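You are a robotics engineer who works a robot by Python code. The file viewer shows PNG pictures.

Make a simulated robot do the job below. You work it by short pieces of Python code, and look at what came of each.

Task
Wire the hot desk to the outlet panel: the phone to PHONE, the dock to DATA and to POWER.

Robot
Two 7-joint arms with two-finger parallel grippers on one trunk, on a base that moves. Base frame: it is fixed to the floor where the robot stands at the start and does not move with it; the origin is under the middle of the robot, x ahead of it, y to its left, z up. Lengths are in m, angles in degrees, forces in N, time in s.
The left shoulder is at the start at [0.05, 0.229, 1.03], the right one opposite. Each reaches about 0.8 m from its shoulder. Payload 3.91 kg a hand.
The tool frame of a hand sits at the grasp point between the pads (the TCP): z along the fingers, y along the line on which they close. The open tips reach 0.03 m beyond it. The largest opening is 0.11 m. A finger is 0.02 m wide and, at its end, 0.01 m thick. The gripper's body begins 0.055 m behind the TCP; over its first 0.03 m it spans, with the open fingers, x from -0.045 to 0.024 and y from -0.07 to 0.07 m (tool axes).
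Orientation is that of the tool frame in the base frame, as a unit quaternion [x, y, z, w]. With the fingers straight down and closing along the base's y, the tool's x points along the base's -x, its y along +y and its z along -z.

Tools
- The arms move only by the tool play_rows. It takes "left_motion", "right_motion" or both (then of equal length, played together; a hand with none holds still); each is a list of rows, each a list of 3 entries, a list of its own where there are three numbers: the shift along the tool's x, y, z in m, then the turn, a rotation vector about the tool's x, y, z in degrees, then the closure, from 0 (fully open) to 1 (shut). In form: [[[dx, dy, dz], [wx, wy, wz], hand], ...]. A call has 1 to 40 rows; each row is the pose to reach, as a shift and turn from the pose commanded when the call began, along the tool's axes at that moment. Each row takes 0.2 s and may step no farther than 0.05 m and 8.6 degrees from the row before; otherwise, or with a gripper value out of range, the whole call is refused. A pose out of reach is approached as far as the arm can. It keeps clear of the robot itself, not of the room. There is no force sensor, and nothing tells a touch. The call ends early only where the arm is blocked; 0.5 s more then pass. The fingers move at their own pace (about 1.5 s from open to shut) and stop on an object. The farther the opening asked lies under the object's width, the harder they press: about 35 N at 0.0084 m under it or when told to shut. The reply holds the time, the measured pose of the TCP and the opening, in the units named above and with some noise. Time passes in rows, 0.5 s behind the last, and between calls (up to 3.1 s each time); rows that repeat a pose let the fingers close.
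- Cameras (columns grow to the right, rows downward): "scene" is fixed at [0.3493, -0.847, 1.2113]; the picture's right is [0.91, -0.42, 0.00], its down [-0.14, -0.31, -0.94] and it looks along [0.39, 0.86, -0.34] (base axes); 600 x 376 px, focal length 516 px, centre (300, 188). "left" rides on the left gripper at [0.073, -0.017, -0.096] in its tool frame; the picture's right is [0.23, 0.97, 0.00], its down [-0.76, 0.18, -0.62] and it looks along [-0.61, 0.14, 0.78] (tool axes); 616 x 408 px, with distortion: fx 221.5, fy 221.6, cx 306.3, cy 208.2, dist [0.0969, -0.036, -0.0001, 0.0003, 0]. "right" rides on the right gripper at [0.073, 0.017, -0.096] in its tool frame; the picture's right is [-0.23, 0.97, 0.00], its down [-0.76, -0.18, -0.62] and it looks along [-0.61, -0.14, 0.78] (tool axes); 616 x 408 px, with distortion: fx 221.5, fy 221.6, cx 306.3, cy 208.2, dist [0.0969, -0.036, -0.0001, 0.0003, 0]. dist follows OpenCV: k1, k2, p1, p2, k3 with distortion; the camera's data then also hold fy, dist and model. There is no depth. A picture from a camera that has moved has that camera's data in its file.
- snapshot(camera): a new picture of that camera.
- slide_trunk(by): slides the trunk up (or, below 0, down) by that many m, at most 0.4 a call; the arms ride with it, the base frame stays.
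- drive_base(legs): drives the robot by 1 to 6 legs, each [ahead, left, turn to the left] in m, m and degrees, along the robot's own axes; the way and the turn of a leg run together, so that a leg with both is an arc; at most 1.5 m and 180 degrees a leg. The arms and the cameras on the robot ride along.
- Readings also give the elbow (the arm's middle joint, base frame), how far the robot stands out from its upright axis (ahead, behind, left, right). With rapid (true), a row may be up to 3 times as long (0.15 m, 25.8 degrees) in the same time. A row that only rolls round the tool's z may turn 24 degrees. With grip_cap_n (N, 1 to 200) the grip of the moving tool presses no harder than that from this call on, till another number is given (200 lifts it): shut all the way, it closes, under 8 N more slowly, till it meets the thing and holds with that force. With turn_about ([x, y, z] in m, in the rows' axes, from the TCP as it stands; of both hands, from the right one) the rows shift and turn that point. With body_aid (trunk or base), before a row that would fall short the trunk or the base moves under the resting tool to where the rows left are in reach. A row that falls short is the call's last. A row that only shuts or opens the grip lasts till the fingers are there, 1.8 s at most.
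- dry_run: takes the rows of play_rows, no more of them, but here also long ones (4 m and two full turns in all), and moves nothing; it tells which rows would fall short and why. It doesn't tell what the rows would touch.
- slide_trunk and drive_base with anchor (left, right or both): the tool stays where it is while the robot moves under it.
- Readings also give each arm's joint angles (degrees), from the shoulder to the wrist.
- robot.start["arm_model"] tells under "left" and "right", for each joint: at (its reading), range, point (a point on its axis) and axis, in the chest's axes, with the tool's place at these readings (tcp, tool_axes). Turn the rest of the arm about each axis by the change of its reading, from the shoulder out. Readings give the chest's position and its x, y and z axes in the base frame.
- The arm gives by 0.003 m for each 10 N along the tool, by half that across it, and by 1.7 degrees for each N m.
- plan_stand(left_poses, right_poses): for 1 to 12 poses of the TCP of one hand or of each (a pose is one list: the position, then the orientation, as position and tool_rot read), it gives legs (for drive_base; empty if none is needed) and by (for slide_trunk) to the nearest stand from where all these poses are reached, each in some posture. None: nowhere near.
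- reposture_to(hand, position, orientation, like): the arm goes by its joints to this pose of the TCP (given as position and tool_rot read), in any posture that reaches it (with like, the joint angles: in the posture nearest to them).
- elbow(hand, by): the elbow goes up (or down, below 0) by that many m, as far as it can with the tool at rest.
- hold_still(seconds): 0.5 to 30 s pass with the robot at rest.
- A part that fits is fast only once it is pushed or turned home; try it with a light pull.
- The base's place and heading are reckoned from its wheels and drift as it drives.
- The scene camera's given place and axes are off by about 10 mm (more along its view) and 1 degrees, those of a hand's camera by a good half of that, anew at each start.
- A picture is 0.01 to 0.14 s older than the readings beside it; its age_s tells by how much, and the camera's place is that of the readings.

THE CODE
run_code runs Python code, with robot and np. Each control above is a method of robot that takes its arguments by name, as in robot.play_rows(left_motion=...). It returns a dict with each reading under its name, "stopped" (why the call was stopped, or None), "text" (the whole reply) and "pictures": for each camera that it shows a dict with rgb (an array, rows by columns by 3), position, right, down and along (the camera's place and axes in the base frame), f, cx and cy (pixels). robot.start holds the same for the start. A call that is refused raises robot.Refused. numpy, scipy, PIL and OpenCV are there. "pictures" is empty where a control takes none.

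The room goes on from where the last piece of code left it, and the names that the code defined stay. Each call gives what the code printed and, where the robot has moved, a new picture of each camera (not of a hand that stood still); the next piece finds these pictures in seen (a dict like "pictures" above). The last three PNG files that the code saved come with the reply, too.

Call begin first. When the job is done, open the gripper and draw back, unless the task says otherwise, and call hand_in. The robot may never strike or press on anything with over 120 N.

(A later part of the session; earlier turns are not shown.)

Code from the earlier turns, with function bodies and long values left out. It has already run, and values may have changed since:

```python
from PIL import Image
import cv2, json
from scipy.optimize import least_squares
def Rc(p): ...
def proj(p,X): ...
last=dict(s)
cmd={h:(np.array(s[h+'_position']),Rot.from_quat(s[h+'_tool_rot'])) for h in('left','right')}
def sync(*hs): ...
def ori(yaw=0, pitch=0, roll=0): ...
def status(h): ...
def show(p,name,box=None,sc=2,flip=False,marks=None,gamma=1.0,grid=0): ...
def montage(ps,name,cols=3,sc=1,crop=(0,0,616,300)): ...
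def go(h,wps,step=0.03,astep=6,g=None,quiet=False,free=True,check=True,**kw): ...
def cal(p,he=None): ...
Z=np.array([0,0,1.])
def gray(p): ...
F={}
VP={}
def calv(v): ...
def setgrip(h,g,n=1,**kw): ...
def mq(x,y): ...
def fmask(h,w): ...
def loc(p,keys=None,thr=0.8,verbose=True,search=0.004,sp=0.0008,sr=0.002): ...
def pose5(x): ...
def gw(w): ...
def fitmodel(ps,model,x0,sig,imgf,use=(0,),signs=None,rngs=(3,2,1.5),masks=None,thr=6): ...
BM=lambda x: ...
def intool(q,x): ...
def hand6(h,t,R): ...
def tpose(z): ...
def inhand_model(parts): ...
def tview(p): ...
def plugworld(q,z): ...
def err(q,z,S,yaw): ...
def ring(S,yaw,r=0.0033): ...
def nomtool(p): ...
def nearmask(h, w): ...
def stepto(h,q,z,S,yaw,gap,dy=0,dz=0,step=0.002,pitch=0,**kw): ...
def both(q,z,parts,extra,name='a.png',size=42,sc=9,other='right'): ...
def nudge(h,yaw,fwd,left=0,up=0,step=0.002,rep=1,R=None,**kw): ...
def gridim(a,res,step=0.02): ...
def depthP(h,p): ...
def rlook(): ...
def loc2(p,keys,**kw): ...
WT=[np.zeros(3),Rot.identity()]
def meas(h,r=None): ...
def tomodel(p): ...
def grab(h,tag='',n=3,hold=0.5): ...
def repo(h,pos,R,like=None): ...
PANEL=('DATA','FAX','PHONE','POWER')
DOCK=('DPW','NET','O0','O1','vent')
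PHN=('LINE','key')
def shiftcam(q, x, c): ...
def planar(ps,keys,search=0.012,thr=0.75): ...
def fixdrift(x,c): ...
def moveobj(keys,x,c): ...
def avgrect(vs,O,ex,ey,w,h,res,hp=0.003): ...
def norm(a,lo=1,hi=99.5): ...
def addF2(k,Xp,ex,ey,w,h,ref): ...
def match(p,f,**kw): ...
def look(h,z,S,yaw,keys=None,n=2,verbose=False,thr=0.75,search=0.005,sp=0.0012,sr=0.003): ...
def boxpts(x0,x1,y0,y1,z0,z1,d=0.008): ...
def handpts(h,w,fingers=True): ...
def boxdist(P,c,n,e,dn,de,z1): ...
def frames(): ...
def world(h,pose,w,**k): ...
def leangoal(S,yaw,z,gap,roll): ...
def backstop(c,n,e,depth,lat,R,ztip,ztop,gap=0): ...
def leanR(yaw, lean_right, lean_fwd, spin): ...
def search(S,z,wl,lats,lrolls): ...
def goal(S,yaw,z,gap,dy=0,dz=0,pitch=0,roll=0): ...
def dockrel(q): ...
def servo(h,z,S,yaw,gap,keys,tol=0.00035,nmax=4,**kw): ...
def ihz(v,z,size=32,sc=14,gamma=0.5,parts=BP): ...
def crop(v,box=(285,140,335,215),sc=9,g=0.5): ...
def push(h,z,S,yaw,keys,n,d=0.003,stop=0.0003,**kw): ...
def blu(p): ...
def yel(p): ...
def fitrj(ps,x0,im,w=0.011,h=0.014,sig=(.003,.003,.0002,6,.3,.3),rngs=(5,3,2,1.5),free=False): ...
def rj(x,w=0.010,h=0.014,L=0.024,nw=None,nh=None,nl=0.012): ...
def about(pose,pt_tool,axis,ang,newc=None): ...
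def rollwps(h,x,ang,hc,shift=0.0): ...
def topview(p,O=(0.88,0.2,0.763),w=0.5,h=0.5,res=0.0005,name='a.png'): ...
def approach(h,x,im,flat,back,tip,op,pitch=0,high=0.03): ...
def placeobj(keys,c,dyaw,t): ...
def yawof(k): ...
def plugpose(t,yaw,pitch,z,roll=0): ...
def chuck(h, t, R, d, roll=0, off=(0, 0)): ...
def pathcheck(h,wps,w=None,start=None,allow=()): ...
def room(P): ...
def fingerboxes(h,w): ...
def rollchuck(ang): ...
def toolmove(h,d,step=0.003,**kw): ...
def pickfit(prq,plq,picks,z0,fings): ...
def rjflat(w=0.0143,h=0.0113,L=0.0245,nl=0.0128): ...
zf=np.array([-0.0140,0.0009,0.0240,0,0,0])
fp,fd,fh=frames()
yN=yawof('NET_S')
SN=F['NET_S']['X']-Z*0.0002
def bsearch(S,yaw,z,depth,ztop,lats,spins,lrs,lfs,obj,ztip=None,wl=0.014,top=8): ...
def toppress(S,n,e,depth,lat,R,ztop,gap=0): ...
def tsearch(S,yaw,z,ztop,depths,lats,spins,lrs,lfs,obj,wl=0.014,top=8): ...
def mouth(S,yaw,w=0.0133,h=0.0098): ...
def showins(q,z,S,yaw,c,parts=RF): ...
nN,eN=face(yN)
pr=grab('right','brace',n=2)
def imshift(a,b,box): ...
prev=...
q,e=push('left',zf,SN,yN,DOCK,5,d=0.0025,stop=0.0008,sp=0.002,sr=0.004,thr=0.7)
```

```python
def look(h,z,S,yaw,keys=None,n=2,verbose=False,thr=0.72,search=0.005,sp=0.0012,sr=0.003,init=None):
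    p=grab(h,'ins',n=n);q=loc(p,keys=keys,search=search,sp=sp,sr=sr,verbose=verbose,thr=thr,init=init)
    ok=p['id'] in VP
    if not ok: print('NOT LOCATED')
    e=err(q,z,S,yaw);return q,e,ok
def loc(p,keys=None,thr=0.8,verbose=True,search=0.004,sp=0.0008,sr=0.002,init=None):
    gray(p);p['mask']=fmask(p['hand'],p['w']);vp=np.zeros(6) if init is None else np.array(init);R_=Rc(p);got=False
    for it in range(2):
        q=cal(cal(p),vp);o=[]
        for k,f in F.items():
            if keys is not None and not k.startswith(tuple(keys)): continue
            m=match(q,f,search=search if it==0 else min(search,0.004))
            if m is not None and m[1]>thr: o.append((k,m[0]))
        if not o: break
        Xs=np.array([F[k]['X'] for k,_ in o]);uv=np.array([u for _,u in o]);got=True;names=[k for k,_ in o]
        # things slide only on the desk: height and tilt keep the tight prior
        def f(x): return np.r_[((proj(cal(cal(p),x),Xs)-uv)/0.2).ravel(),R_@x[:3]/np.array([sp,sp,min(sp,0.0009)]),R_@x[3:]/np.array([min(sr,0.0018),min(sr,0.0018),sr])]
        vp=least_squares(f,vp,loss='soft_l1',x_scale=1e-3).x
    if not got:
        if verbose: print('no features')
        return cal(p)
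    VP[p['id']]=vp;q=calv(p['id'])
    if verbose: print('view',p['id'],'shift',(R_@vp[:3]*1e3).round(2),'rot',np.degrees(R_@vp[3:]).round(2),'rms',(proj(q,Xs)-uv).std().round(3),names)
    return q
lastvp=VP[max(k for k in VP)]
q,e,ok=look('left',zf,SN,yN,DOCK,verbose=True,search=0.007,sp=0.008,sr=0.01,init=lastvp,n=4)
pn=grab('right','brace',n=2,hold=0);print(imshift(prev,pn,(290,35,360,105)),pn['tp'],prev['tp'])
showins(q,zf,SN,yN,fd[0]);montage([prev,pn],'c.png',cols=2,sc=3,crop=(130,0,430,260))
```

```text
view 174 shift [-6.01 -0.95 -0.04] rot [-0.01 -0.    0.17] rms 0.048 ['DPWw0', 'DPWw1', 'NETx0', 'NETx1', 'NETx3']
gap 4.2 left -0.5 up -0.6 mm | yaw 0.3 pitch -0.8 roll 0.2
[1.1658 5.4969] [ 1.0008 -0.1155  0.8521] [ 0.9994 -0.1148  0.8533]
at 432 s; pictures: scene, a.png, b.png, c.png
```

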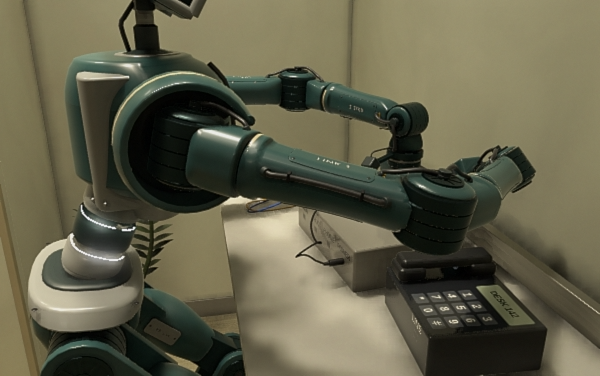

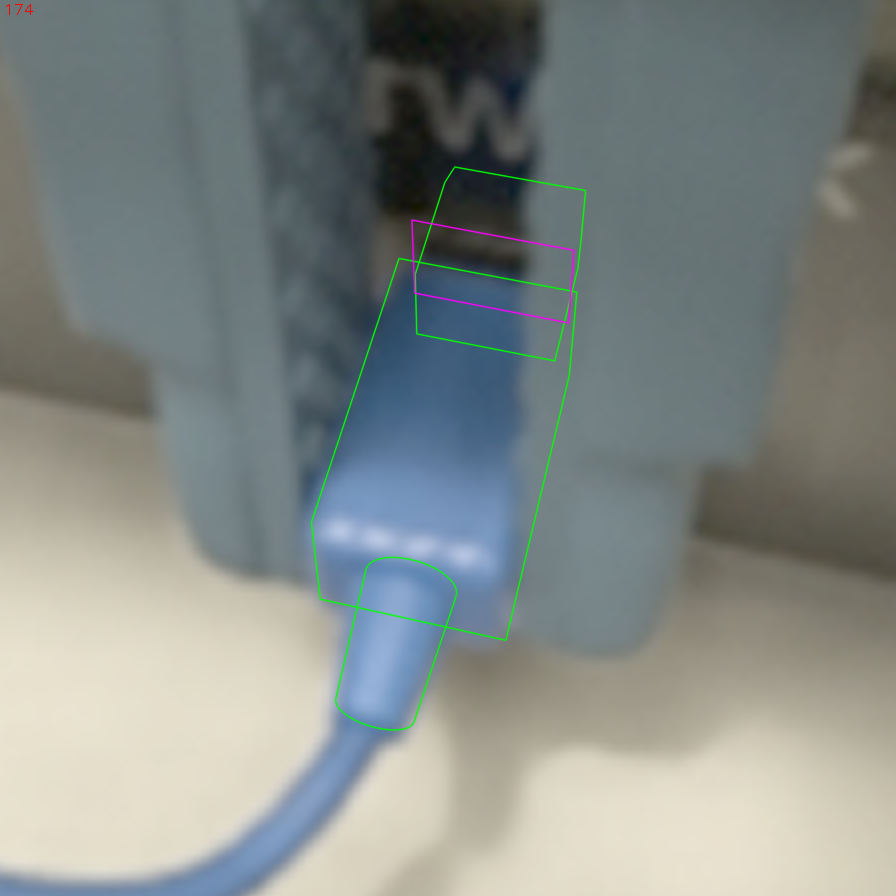

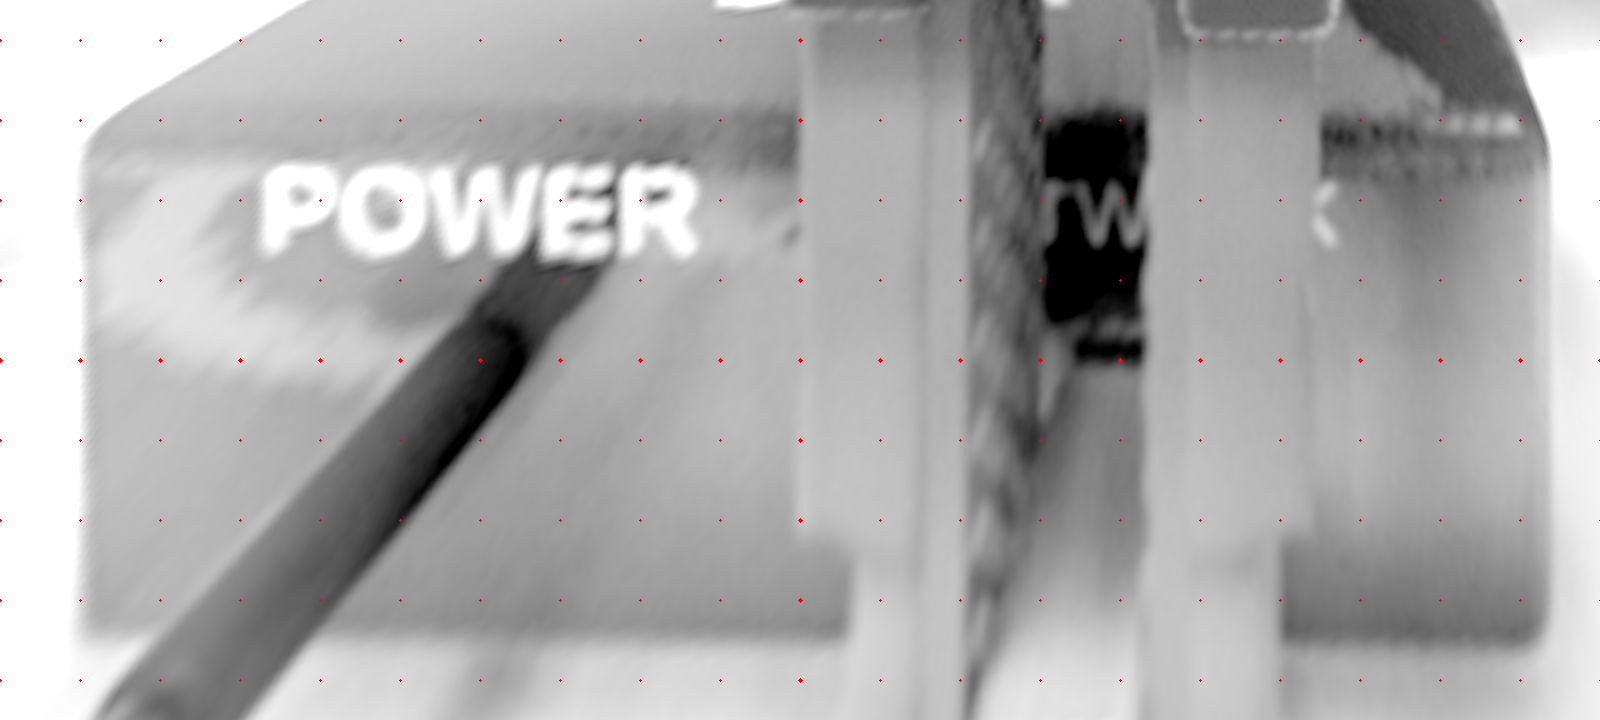

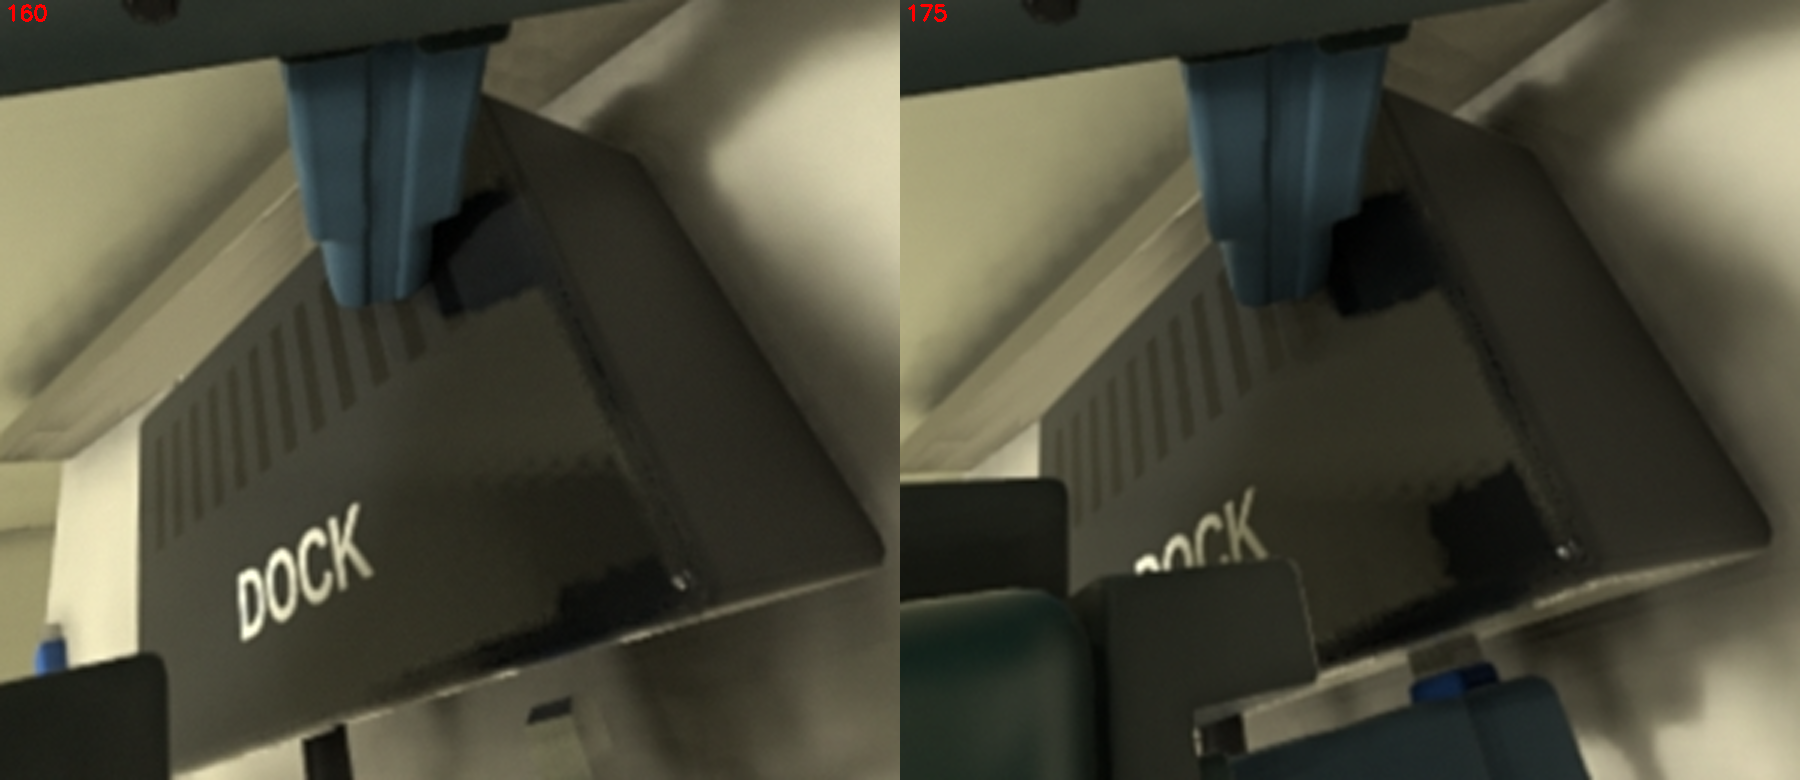

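```python
nudge('right',yN,-0.002,0,-0.005,quiet=True,check=False)
def push(h,z,S,yaw,keys,n,d=0.003,stop=0.0003,init=None,**kw):
    tot=0
    for i in range(n):
        if d:
            r=nudge(h,yaw,d,quiet=True,check=False);tot+=d
            if r['bad']: break
        print('pushed %.1f'%(tot*1e3),end=' ');q,e,ok=look(h,z,S,yaw,keys,init=init,**{**dict(search=0.006,sp=0.008,sr=0.01),**kw})
        if ok: init=VP[q['id']];print('      shift',(Rc(q)@init[:3]*1e3).round(1),np.degrees(Rc(q)@init[3:]).round(2))
        if not ok or e[0]<stop: break
    return q,e
q,e=push('left',zf,SN,yN,DOCK,1,d=0,init=VP[q['id']])
if e[0]>0.001: q,e=push('left',zf,SN,yN,DOCK,2,d=0.002,stop=0.001,init=VP[q['id']])
```

```text
pushed 0.0 gap 4.2 left -0.5 up -0.6 mm | yaw 0.3 pitch -0.7 roll 0.2
      shift [-5.9 -1.1 -0.1] [ 0.   -0.    0.18]
pushed 2.0 gap 1.0 left -0.5 up -0.5 mm | yaw 0.5 pitch -0.7 roll 0.2
      shift [-5.9 -0.6  0.1] [ 0.01 -0.01  0.24]
at 434 s; pictures: scene, left
```

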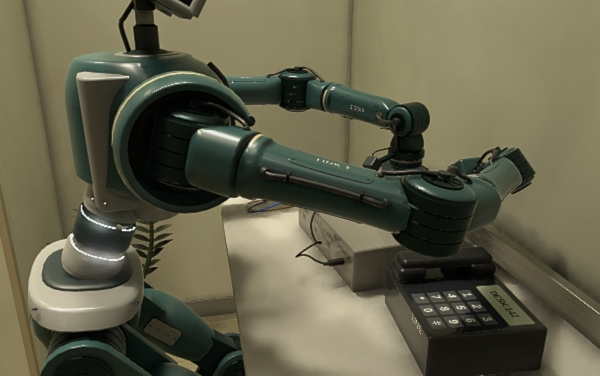

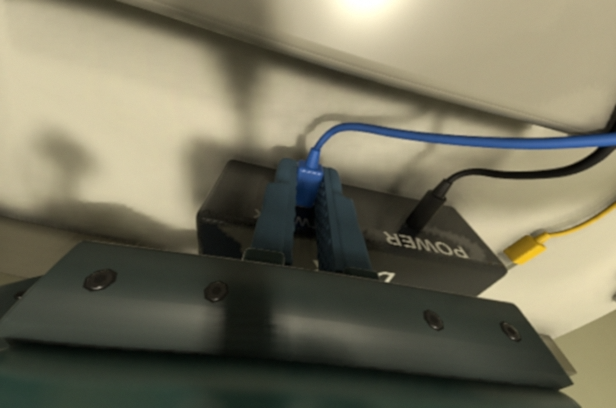

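```python
q,e=push('left',zf,SN,yN,DOCK,1,d=0.0015,stop=-1,init=VP[q['id']])
q,e=push('left',zf,SN,yN,DOCK,1,d=-0.006,stop=-1,init=VP[q['id']])
nudge('right',yN,0,0,0.022,step=0.003,quiet=True)
q,e=push('left',zf,SN,yN,DOCK,3,d=-0.0025,stop=-1,init=VP[q['id']])
pn=grab('right','brace',n=3,hold=0);show(pn,'a.png',(180,0,340,110),9,True,gamma=0.6);
```

```text
pushed 1.5 gap 0.2 left -0.4 up -0.6 mm | yaw 0.4 pitch -0.6 roll 0.2
      shift [-6.4 -0.2  0.4] [ 0.02 -0.01  0.21]
pushed -6.0 gap 0.2 left -0.5 up -0.6 mm | yaw 0.6 pitch 0.1 roll 0.1
      shift [-4.3 -0.1  0.6] [ 0.01 -0.02  0.24]
pushed -2.5 gap 0.2 left -0.4 up -0.7 mm | yaw 1.2 pitch 0.2 roll 0.2
      shift [-3.5 -2.   0.4] [ 0.01 -0.02  0.76]
pushed -5.0 gap 0.1 left -0.3 up -0.9 mm | yaw 1.7 pitch -0.1 roll 0.2
      shift [ 0.8 -3.5 -0.6] [ 0.02 -0.01  1.32]
pushed -7.5 gap 0.3 left -0.4 up -0.8 mm | yaw 2.2 pitch -0.0 roll 0.1
      shift [ 1.6 -3.6  0. ] [ 0.04 -0.03  1.87]
at 442 s; pictures: scene, right, left, a.png
```

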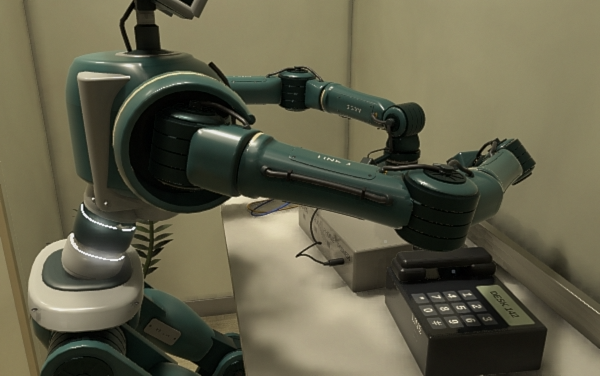

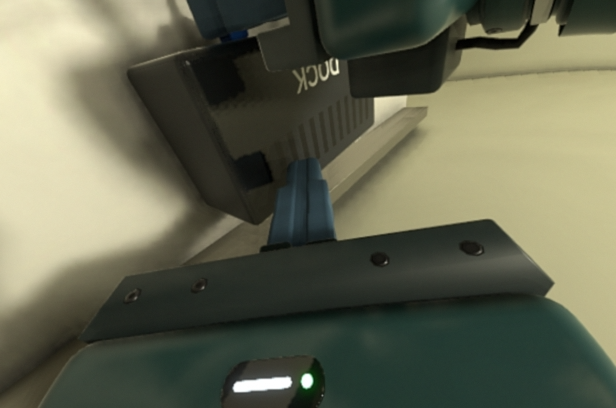

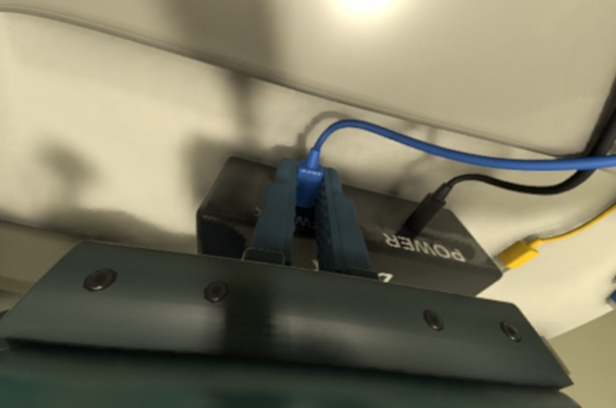

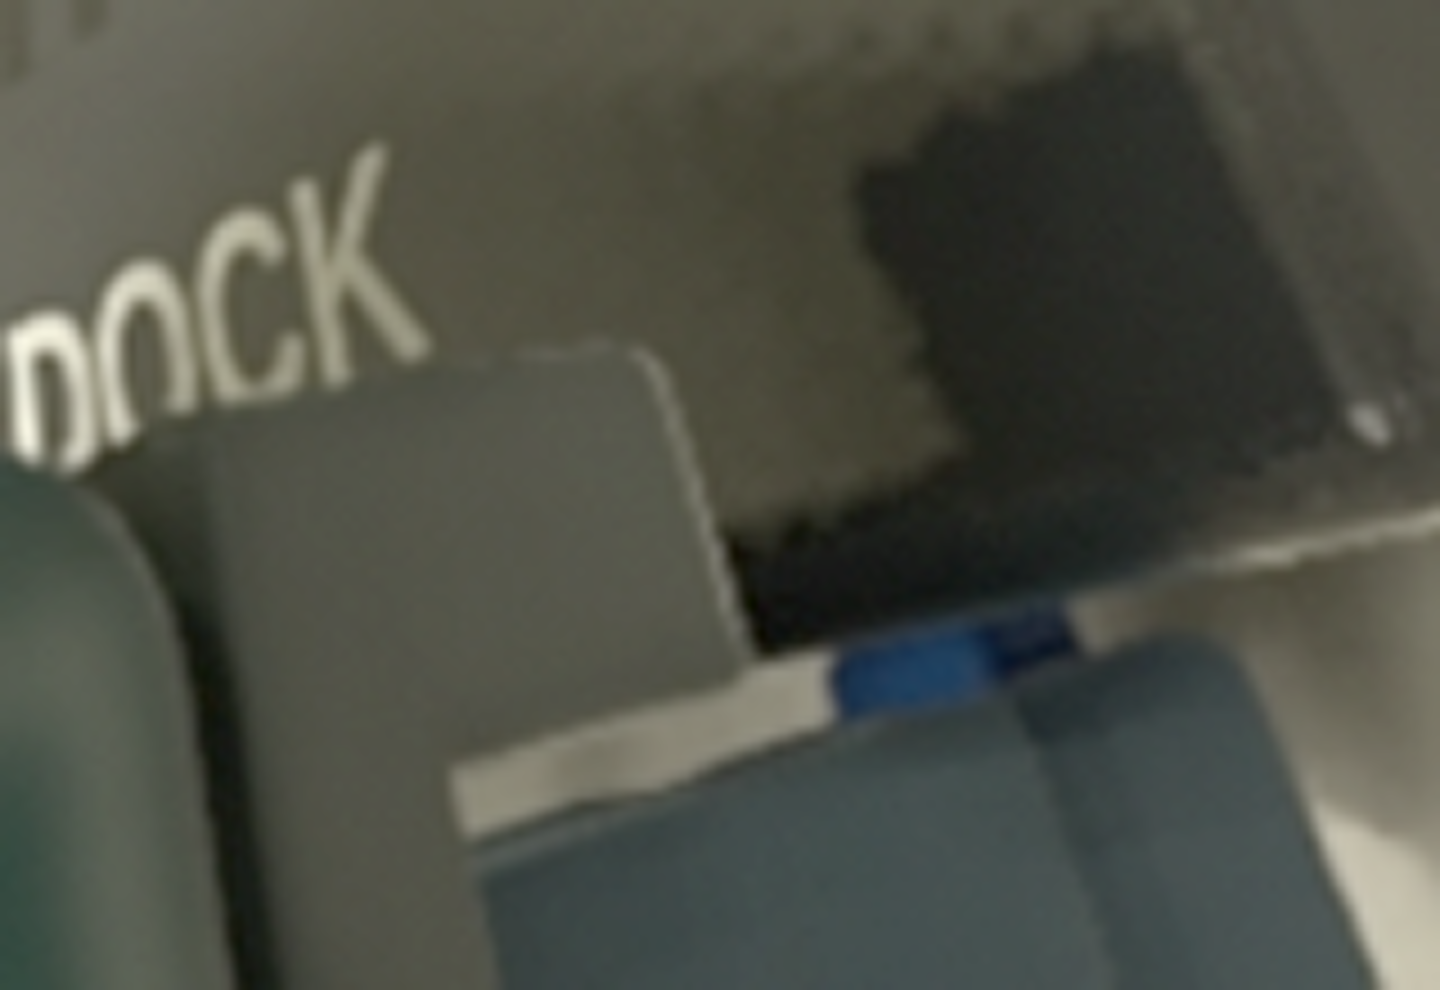

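```python
nudge('left',yN,0.0015,quiet=True)
setgrip('left',gw(0.028))
sync('right');P=cmd['right']
wr=[(P[0]+eN*0.04+Z*0.025,P[1]),(P[0]+eN*0.11+Z*0.08-nN*0.05,leanR(yN,45,0,0)),((0.82,-0.28,1.0),leanR(yN,25,0,0))]
pathcheck('right',wr);go('right',wr,step=0.015)
nudge('left',yN,-0.004,0,0.07,step=0.01)
setgrip('left',0.0)
go('left',[((0.89,-0.01,0.92),ori(-14,3))]);pa=grab('left','dock')
go('left',[((0.87,0.03,0.93),ori(-30,6))]);pb=grab('left','dock')
x,c=planar([pa,pb],DOCK,search=0.008);moveobj(DOCK,x,c)
go('left',[((0.86,0.20,0.99),ori(-10,-12))]);pc=grab('left','top');topview(pc,O=(0.87,0.17,0.763))
show(pa,'b.png',(150,20,480,270),5,True,gamma=0.7);
```

```text
left width 0.0277 None
{'wall': 0.025, 'rail': 0.034, 'dock': 0.013, 'hand': 0.018}
{'wall': 0.029, 'handset': 0.038, 'hand': 0.016}
right t 448.1 pos [ 0.8198 -0.2803  1.0017] err mm [-0.2 -0.3  1.7] rot err [-0.1  0.3 -0.3] w 0.0 J [99.1, 71.3, -77.8, 110.0, -61.7, 91.0, -134.0]
left asked [-4.   0.4 70. ] got [-1.8 -0.4 70.3] rot [ 0.11 -0.01 -0.  ] w 0.0277
left width 0.1101 None
left t 452.7 pos [ 0.8891 -0.0086  0.9187] err mm [-0.9  1.4 -1.3] rot err [-0.1 -0.1 -0.2] w 0.1101 J [96.3, 16.7, -87.4, 93.8, -86.5, 92.6, -112.7]
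left t 454.1 pos [0.8699 0.0302 0.9316] err mm [-0.1  0.2  1.6] rot err [-0.2  0.1  0.1] w 0.1101 J [96.9, 25.8, -85.3, 105.4, -86.8, 92.1, -125.6]
n 34 camera shift mm [ 1.81  0.03 -0.01] yaw 1.85 med px 0.068
left t 456.5 pos [0.8608 0.1999 0.99  ] err mm [ 0.8 -0.1  0. ] rot err [-0.  -0.  -0.3] w 0.1101 J [107.9, 48.0, -90.2, 103.0, -65.6, 107.3, -127.4]
at 457 s; pictures: scene, right, left, a.png, b.png
```

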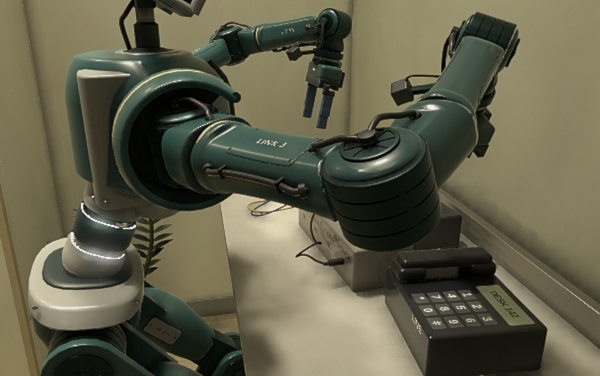

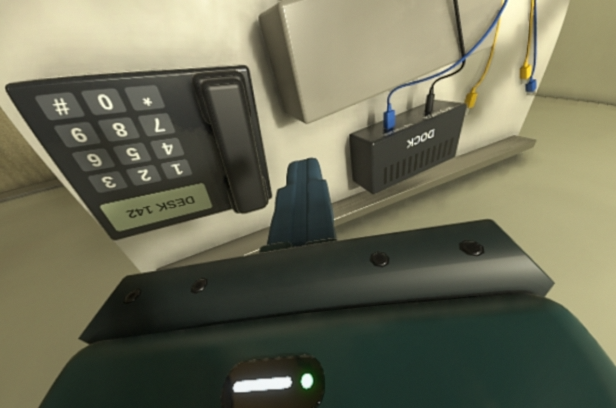

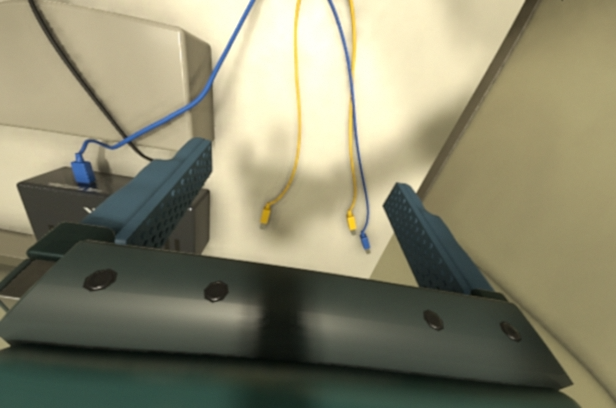

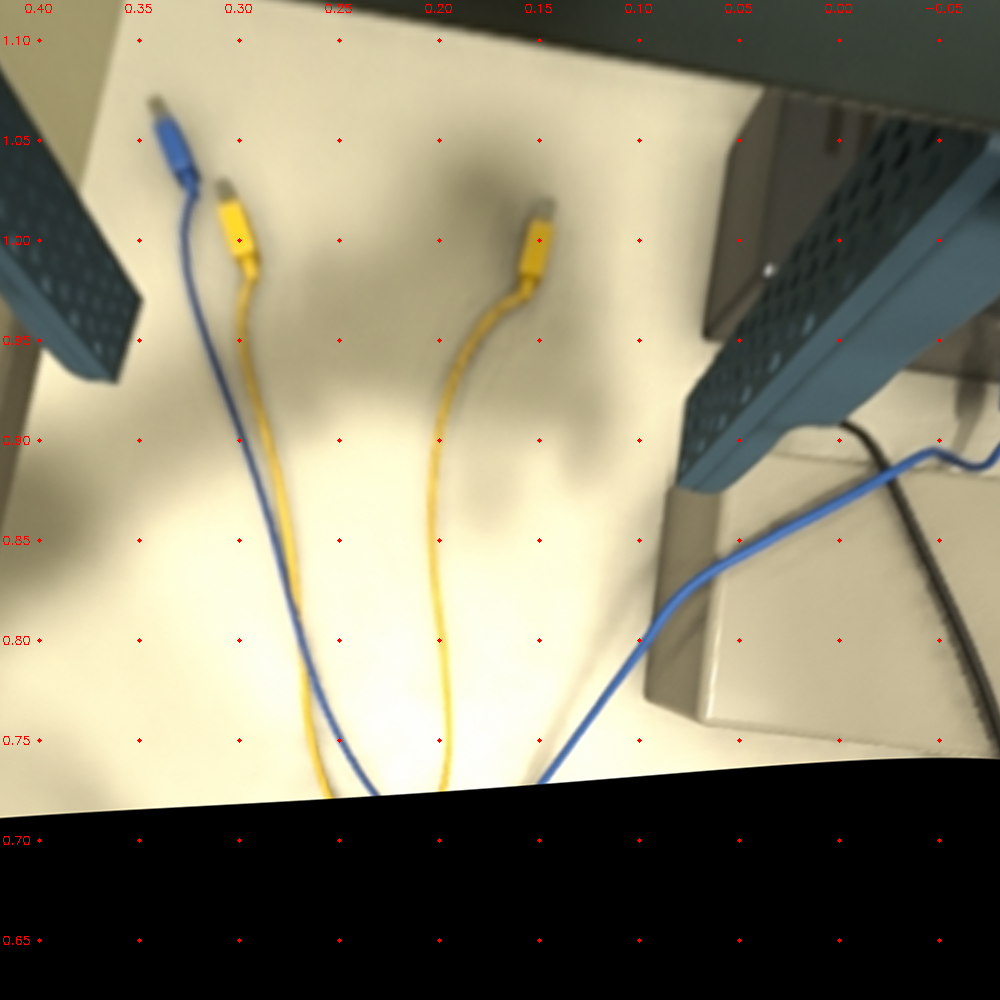

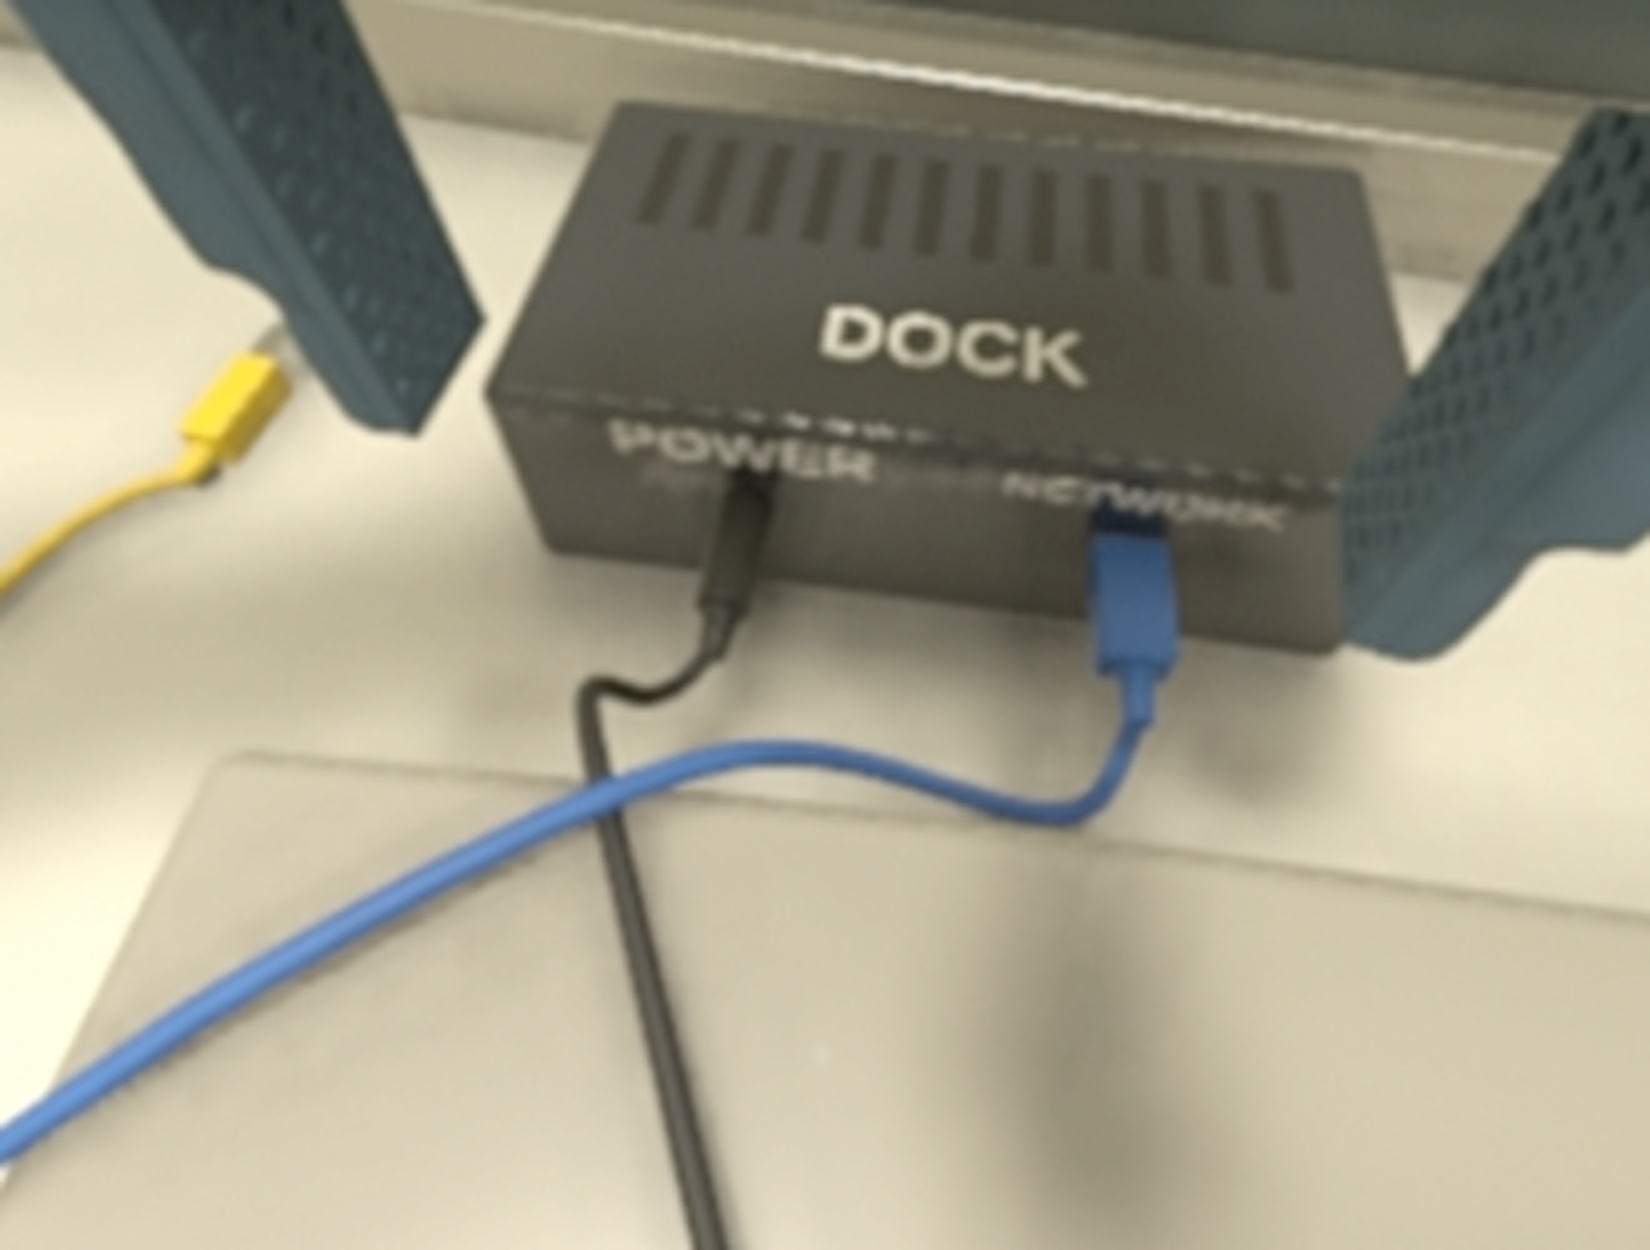

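```python
import inspect
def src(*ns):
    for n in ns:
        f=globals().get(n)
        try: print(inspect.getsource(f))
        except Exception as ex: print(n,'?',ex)
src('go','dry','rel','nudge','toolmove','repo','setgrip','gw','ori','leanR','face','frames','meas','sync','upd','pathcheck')
```

```text
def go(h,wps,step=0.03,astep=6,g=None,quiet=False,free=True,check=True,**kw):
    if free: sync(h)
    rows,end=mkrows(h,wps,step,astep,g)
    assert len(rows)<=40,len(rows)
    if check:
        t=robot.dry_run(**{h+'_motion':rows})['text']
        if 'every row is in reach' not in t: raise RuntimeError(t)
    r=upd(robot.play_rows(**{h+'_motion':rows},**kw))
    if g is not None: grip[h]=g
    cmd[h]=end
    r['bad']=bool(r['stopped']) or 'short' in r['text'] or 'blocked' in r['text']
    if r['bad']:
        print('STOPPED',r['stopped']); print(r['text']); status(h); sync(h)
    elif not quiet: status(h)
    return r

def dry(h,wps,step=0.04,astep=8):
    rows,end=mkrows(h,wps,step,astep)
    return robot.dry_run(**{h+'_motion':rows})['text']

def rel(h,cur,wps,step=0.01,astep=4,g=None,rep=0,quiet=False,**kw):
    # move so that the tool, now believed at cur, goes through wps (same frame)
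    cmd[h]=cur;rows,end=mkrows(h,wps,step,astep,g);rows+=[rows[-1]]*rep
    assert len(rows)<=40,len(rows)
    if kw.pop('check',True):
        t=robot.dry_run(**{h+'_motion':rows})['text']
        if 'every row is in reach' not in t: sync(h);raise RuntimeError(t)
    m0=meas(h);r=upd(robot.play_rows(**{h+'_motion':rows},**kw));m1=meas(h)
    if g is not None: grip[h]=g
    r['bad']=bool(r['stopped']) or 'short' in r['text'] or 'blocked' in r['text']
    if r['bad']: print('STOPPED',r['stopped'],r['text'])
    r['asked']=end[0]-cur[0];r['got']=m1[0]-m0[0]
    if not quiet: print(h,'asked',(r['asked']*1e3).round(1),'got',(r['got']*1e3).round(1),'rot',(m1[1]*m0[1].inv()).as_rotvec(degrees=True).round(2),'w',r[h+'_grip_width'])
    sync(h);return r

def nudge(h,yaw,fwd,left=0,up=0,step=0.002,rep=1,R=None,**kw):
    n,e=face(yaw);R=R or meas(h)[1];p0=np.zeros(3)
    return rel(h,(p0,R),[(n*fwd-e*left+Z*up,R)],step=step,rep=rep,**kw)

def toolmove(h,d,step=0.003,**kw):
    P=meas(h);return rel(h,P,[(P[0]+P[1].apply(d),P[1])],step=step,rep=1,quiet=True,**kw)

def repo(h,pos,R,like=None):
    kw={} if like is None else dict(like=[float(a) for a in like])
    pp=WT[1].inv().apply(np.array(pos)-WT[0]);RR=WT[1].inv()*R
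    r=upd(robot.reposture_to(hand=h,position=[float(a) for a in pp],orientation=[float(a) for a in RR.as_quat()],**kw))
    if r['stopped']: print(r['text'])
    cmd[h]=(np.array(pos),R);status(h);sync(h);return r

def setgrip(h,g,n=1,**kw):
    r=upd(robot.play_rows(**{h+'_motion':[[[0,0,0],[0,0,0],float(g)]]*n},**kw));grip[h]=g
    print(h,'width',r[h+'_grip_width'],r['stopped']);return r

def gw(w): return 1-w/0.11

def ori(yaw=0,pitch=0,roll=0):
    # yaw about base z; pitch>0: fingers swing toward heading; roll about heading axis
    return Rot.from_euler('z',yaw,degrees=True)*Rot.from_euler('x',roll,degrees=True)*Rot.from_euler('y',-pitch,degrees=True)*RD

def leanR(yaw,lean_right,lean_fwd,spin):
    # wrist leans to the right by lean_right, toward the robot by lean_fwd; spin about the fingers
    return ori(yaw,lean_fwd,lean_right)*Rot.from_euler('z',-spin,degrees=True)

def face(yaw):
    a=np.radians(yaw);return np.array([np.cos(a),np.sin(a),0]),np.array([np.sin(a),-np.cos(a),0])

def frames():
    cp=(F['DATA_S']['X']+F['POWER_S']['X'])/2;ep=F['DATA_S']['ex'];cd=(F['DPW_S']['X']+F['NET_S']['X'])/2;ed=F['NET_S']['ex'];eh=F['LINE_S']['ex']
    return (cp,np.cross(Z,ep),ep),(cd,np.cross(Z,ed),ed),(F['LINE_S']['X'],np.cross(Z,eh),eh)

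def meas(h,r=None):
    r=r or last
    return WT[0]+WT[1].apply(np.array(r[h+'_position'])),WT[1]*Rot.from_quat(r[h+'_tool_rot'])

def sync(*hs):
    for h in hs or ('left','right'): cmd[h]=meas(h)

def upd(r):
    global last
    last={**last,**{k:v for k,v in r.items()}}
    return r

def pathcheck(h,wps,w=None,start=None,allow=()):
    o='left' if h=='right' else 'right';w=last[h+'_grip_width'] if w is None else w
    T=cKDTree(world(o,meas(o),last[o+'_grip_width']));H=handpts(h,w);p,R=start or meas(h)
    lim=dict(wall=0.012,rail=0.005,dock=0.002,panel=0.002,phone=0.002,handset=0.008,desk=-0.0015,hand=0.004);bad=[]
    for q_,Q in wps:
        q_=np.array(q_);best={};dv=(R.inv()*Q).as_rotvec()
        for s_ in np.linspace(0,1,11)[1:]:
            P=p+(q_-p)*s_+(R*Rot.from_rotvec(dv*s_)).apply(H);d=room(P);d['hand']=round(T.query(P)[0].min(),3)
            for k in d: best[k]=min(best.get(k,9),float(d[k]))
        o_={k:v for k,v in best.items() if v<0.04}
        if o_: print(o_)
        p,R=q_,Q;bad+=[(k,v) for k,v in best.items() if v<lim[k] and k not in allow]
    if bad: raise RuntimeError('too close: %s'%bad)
at 457 s; pictures: none, as the robot has not moved
```

```python
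sync();status('left');status('right')
p=grab('left','ov',n=2,hold=0);topview(p,O=(0.88,0.12,0.763),w=0.62,h=0.5,res=0.0005,name='a.png')
s=robot.snapshot(camera='scene')['pictures']['scene']
Image.fromarray(cv2.resize(s['rgb'],None,fx=2.5,fy=2.5,interpolation=cv2.INTER_CUBIC)).save('b.png')
Image.fromarray(cv2.resize(p['rgb'][::-1,::-1],None,fx=2,fy=2,interpolation=cv2.INTER_CUBIC)).save('c.png')
print([k for k in F]);print(PANEL,DOCK,PHN);print(WT[0],WT[1].as_rotvec(degrees=True))
print({k:v for k,v in last.items() if k not in('pictures','text')})
```

```text
left t 457.0 pos [0.8608 0.1996 0.9899] err mm [0. 0. 0.] rot err [0. 0. 0.] w 0.1101 J [107.9, 47.9, -90.2, 103.0, -65.7, 107.4, -127.4]
right t 457.0 pos [ 0.8212 -0.2798  1.0008] err mm [0. 0. 0.] rot err [0. 0. 0.] w 0.0 J [99.2, 71.1, -77.8, 109.8, -61.6, 91.2, -133.9]
['DATA', 'DATAt0', 'DATAt1', 'FAX', 'FAXt0', 'FAXt1', 'PHONE', 'PHONEt0', 'PHONEt1', 'POWER', 'POWERt0', 'POWERt1', 'LINE', 'LINEt', 'key00', 'key01', 'key02', 'key03', 'key10', 'key11', 'key12', 'key13', 'key20', 'key21', 'key22', 'key23', 'DPWt', 'NETt', 'NET', 'DPW', 'O0', 'O1', 'vent00', 'vent01', 'vent10', 'vent11', 'vent20', 'vent21', 'DPW_S', 'NET_S', 'LINE_S', 'DATA_S', 'PHONE_S', 'POWER_S', 'NETw0', 'NETw1', 'NETw2', 'DPWw0', 'DPWw1', 'DPWw2', 'NETx0', 'NETx1', 'NETx2', 'NETx3']
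('DATA', 'FAX', 'PHONE', 'POWER') ('DPW', 'NET', 'O0', 'O1', 'vent') ('LINE', 'key')
[-0.0037 -0.0027 -0.0002] [ 0.      0.     -0.0201]
{'stopped': None, 'time_s': 457.0, 'left_position': [0.8645, 0.2026, 0.9901], 'left_tool_rot': [0.089, 0.991, 0.01, -0.103], 'left_grip_width': 0.1101, 'left_joint angles': [107.9, 47.9, -90.2, 103.0, -65.7, 107.4, -127.4], 'left_elbow': [0.7447, 0.4447, 1.121], 'right_position': [0.825, -0.2768, 1.001], 'right_tool_rot': [0.056, 0.975, 0.215, 0.01], 'right_grip_width': 0.0, 'right_joint angles': [99.2, 71.1, -77.8, 109.8, -61.6, 91.2, -133.9], 'right_elbow': [0.5789, -0.5086, 1.0746], 'trunk travel left (down, up)': [-0.273, 0.23], 'robot x, y, heading': [0.4487, 0.0134, -4.1], 'stands out': [0.494, 0.295, 0.507, 0.581], 'chest position': [0.449, 0.0177, 1.0517], 'chest axes': [[0.9973, -0.0738, 0.0], [0.0738, 0.9973, 0.0], [0.0, 0.0, 1.0]], 'arm_model': {'left': {'at': [115.1, 48.01, -80.39, 96.75, -68.19, 115.16, -124.85], 'range': [[-66.0, 170.0], [-23.0, 147.0], [-147.0, 147.0], [2.0, 144.0], [-164.0, 164.0], [-115.0, 115.0], [-172.0, 172.0]], 'point': [[0.05, 0.1646, 0.0], [0.05, 0.229, 0.0], [0.1063, 0.2981, 0.0264], [0.2497, 0.4462, 0.0972], [0.3128, 0.3882, 0.1448], [0.4183, 0.2367, 0.2316], [0.4183, 0.2367, 0.1766]], 'axis': [[0.0, -1.0, 0.0], [-0.4242, 0.0, 0.9056], [-0.6058, -0.7433, -0.2838], [0.5307, -0.1117, -0.8402], [-0.5175, 0.7423, -0.4256], [0.8204, 0.5719, -0.0001], [-0.0001, 0.0004, 1.0]], 'slides': [False, False, False, False, False, False, False], 'tcp': [0.4184, 0.2367, 0.0416], 'tool_axes': [[-1.0, -0.0006, -0.0001], [-0.0006, 1.0, -0.0004], [0.0001, -0.0004, -1.0]]}, 'right': {'at': [124.17, 32.92, -74.16, 100.29, -52.0, 115.16, -99.56], 'range': [[-66.0, 170.0], [-23.0, 147.0], [-147.0, 147.0], [2.0, 144.0],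 [-164.0, 164.0], [-115.0, 115.0], [-172.0, 172.0]], 'point': [[0.05, -0.1646, 0.0], [0.05, -0.229, 0.0], [0.1146, -0.2795, 0.0439], [0.2709, -0.3813, 0.1566], [0.3, -0.3035, 0.2087], [0.3308, -0.1216, 0.2958], [0.3308, -0.1215, 0.2408]], 'axis': [[0.0, -1.0, 0.0], [0.5617, 0.0, -0.8273], [0.6945, -0.5435, 0.4715], [-0.6631, -0.2292, 0.7126], [0.1507, 0.8916, 0.427], [-0.986, 0.1667, 0.0], [0.0003, 0.0019, -1.0]], 'slides': [False, False, False, False, False, False, False], 'tcp': [0.3308, -0.1213, 0.1058], 'tool_axes': [[-1.0, 0.0005, -0.0003], [0.0005, 1.0, 0.0019], [0.0003, 0.0019, -1.0]]}}, "right joints allow a turn about the tool's z of": [310.0, -40.0], "left joints allow a turn about the tool's z of": [40.0, -320.0], 'left hand out of reach, approached as far as the arm can': 'row 6 (row 6: joint 7 at its end (1 is at the shoulder); short by 0.015 m and 6.0 degrees)'}
at 457 s; pictures: a.png, b.png, c.png
```

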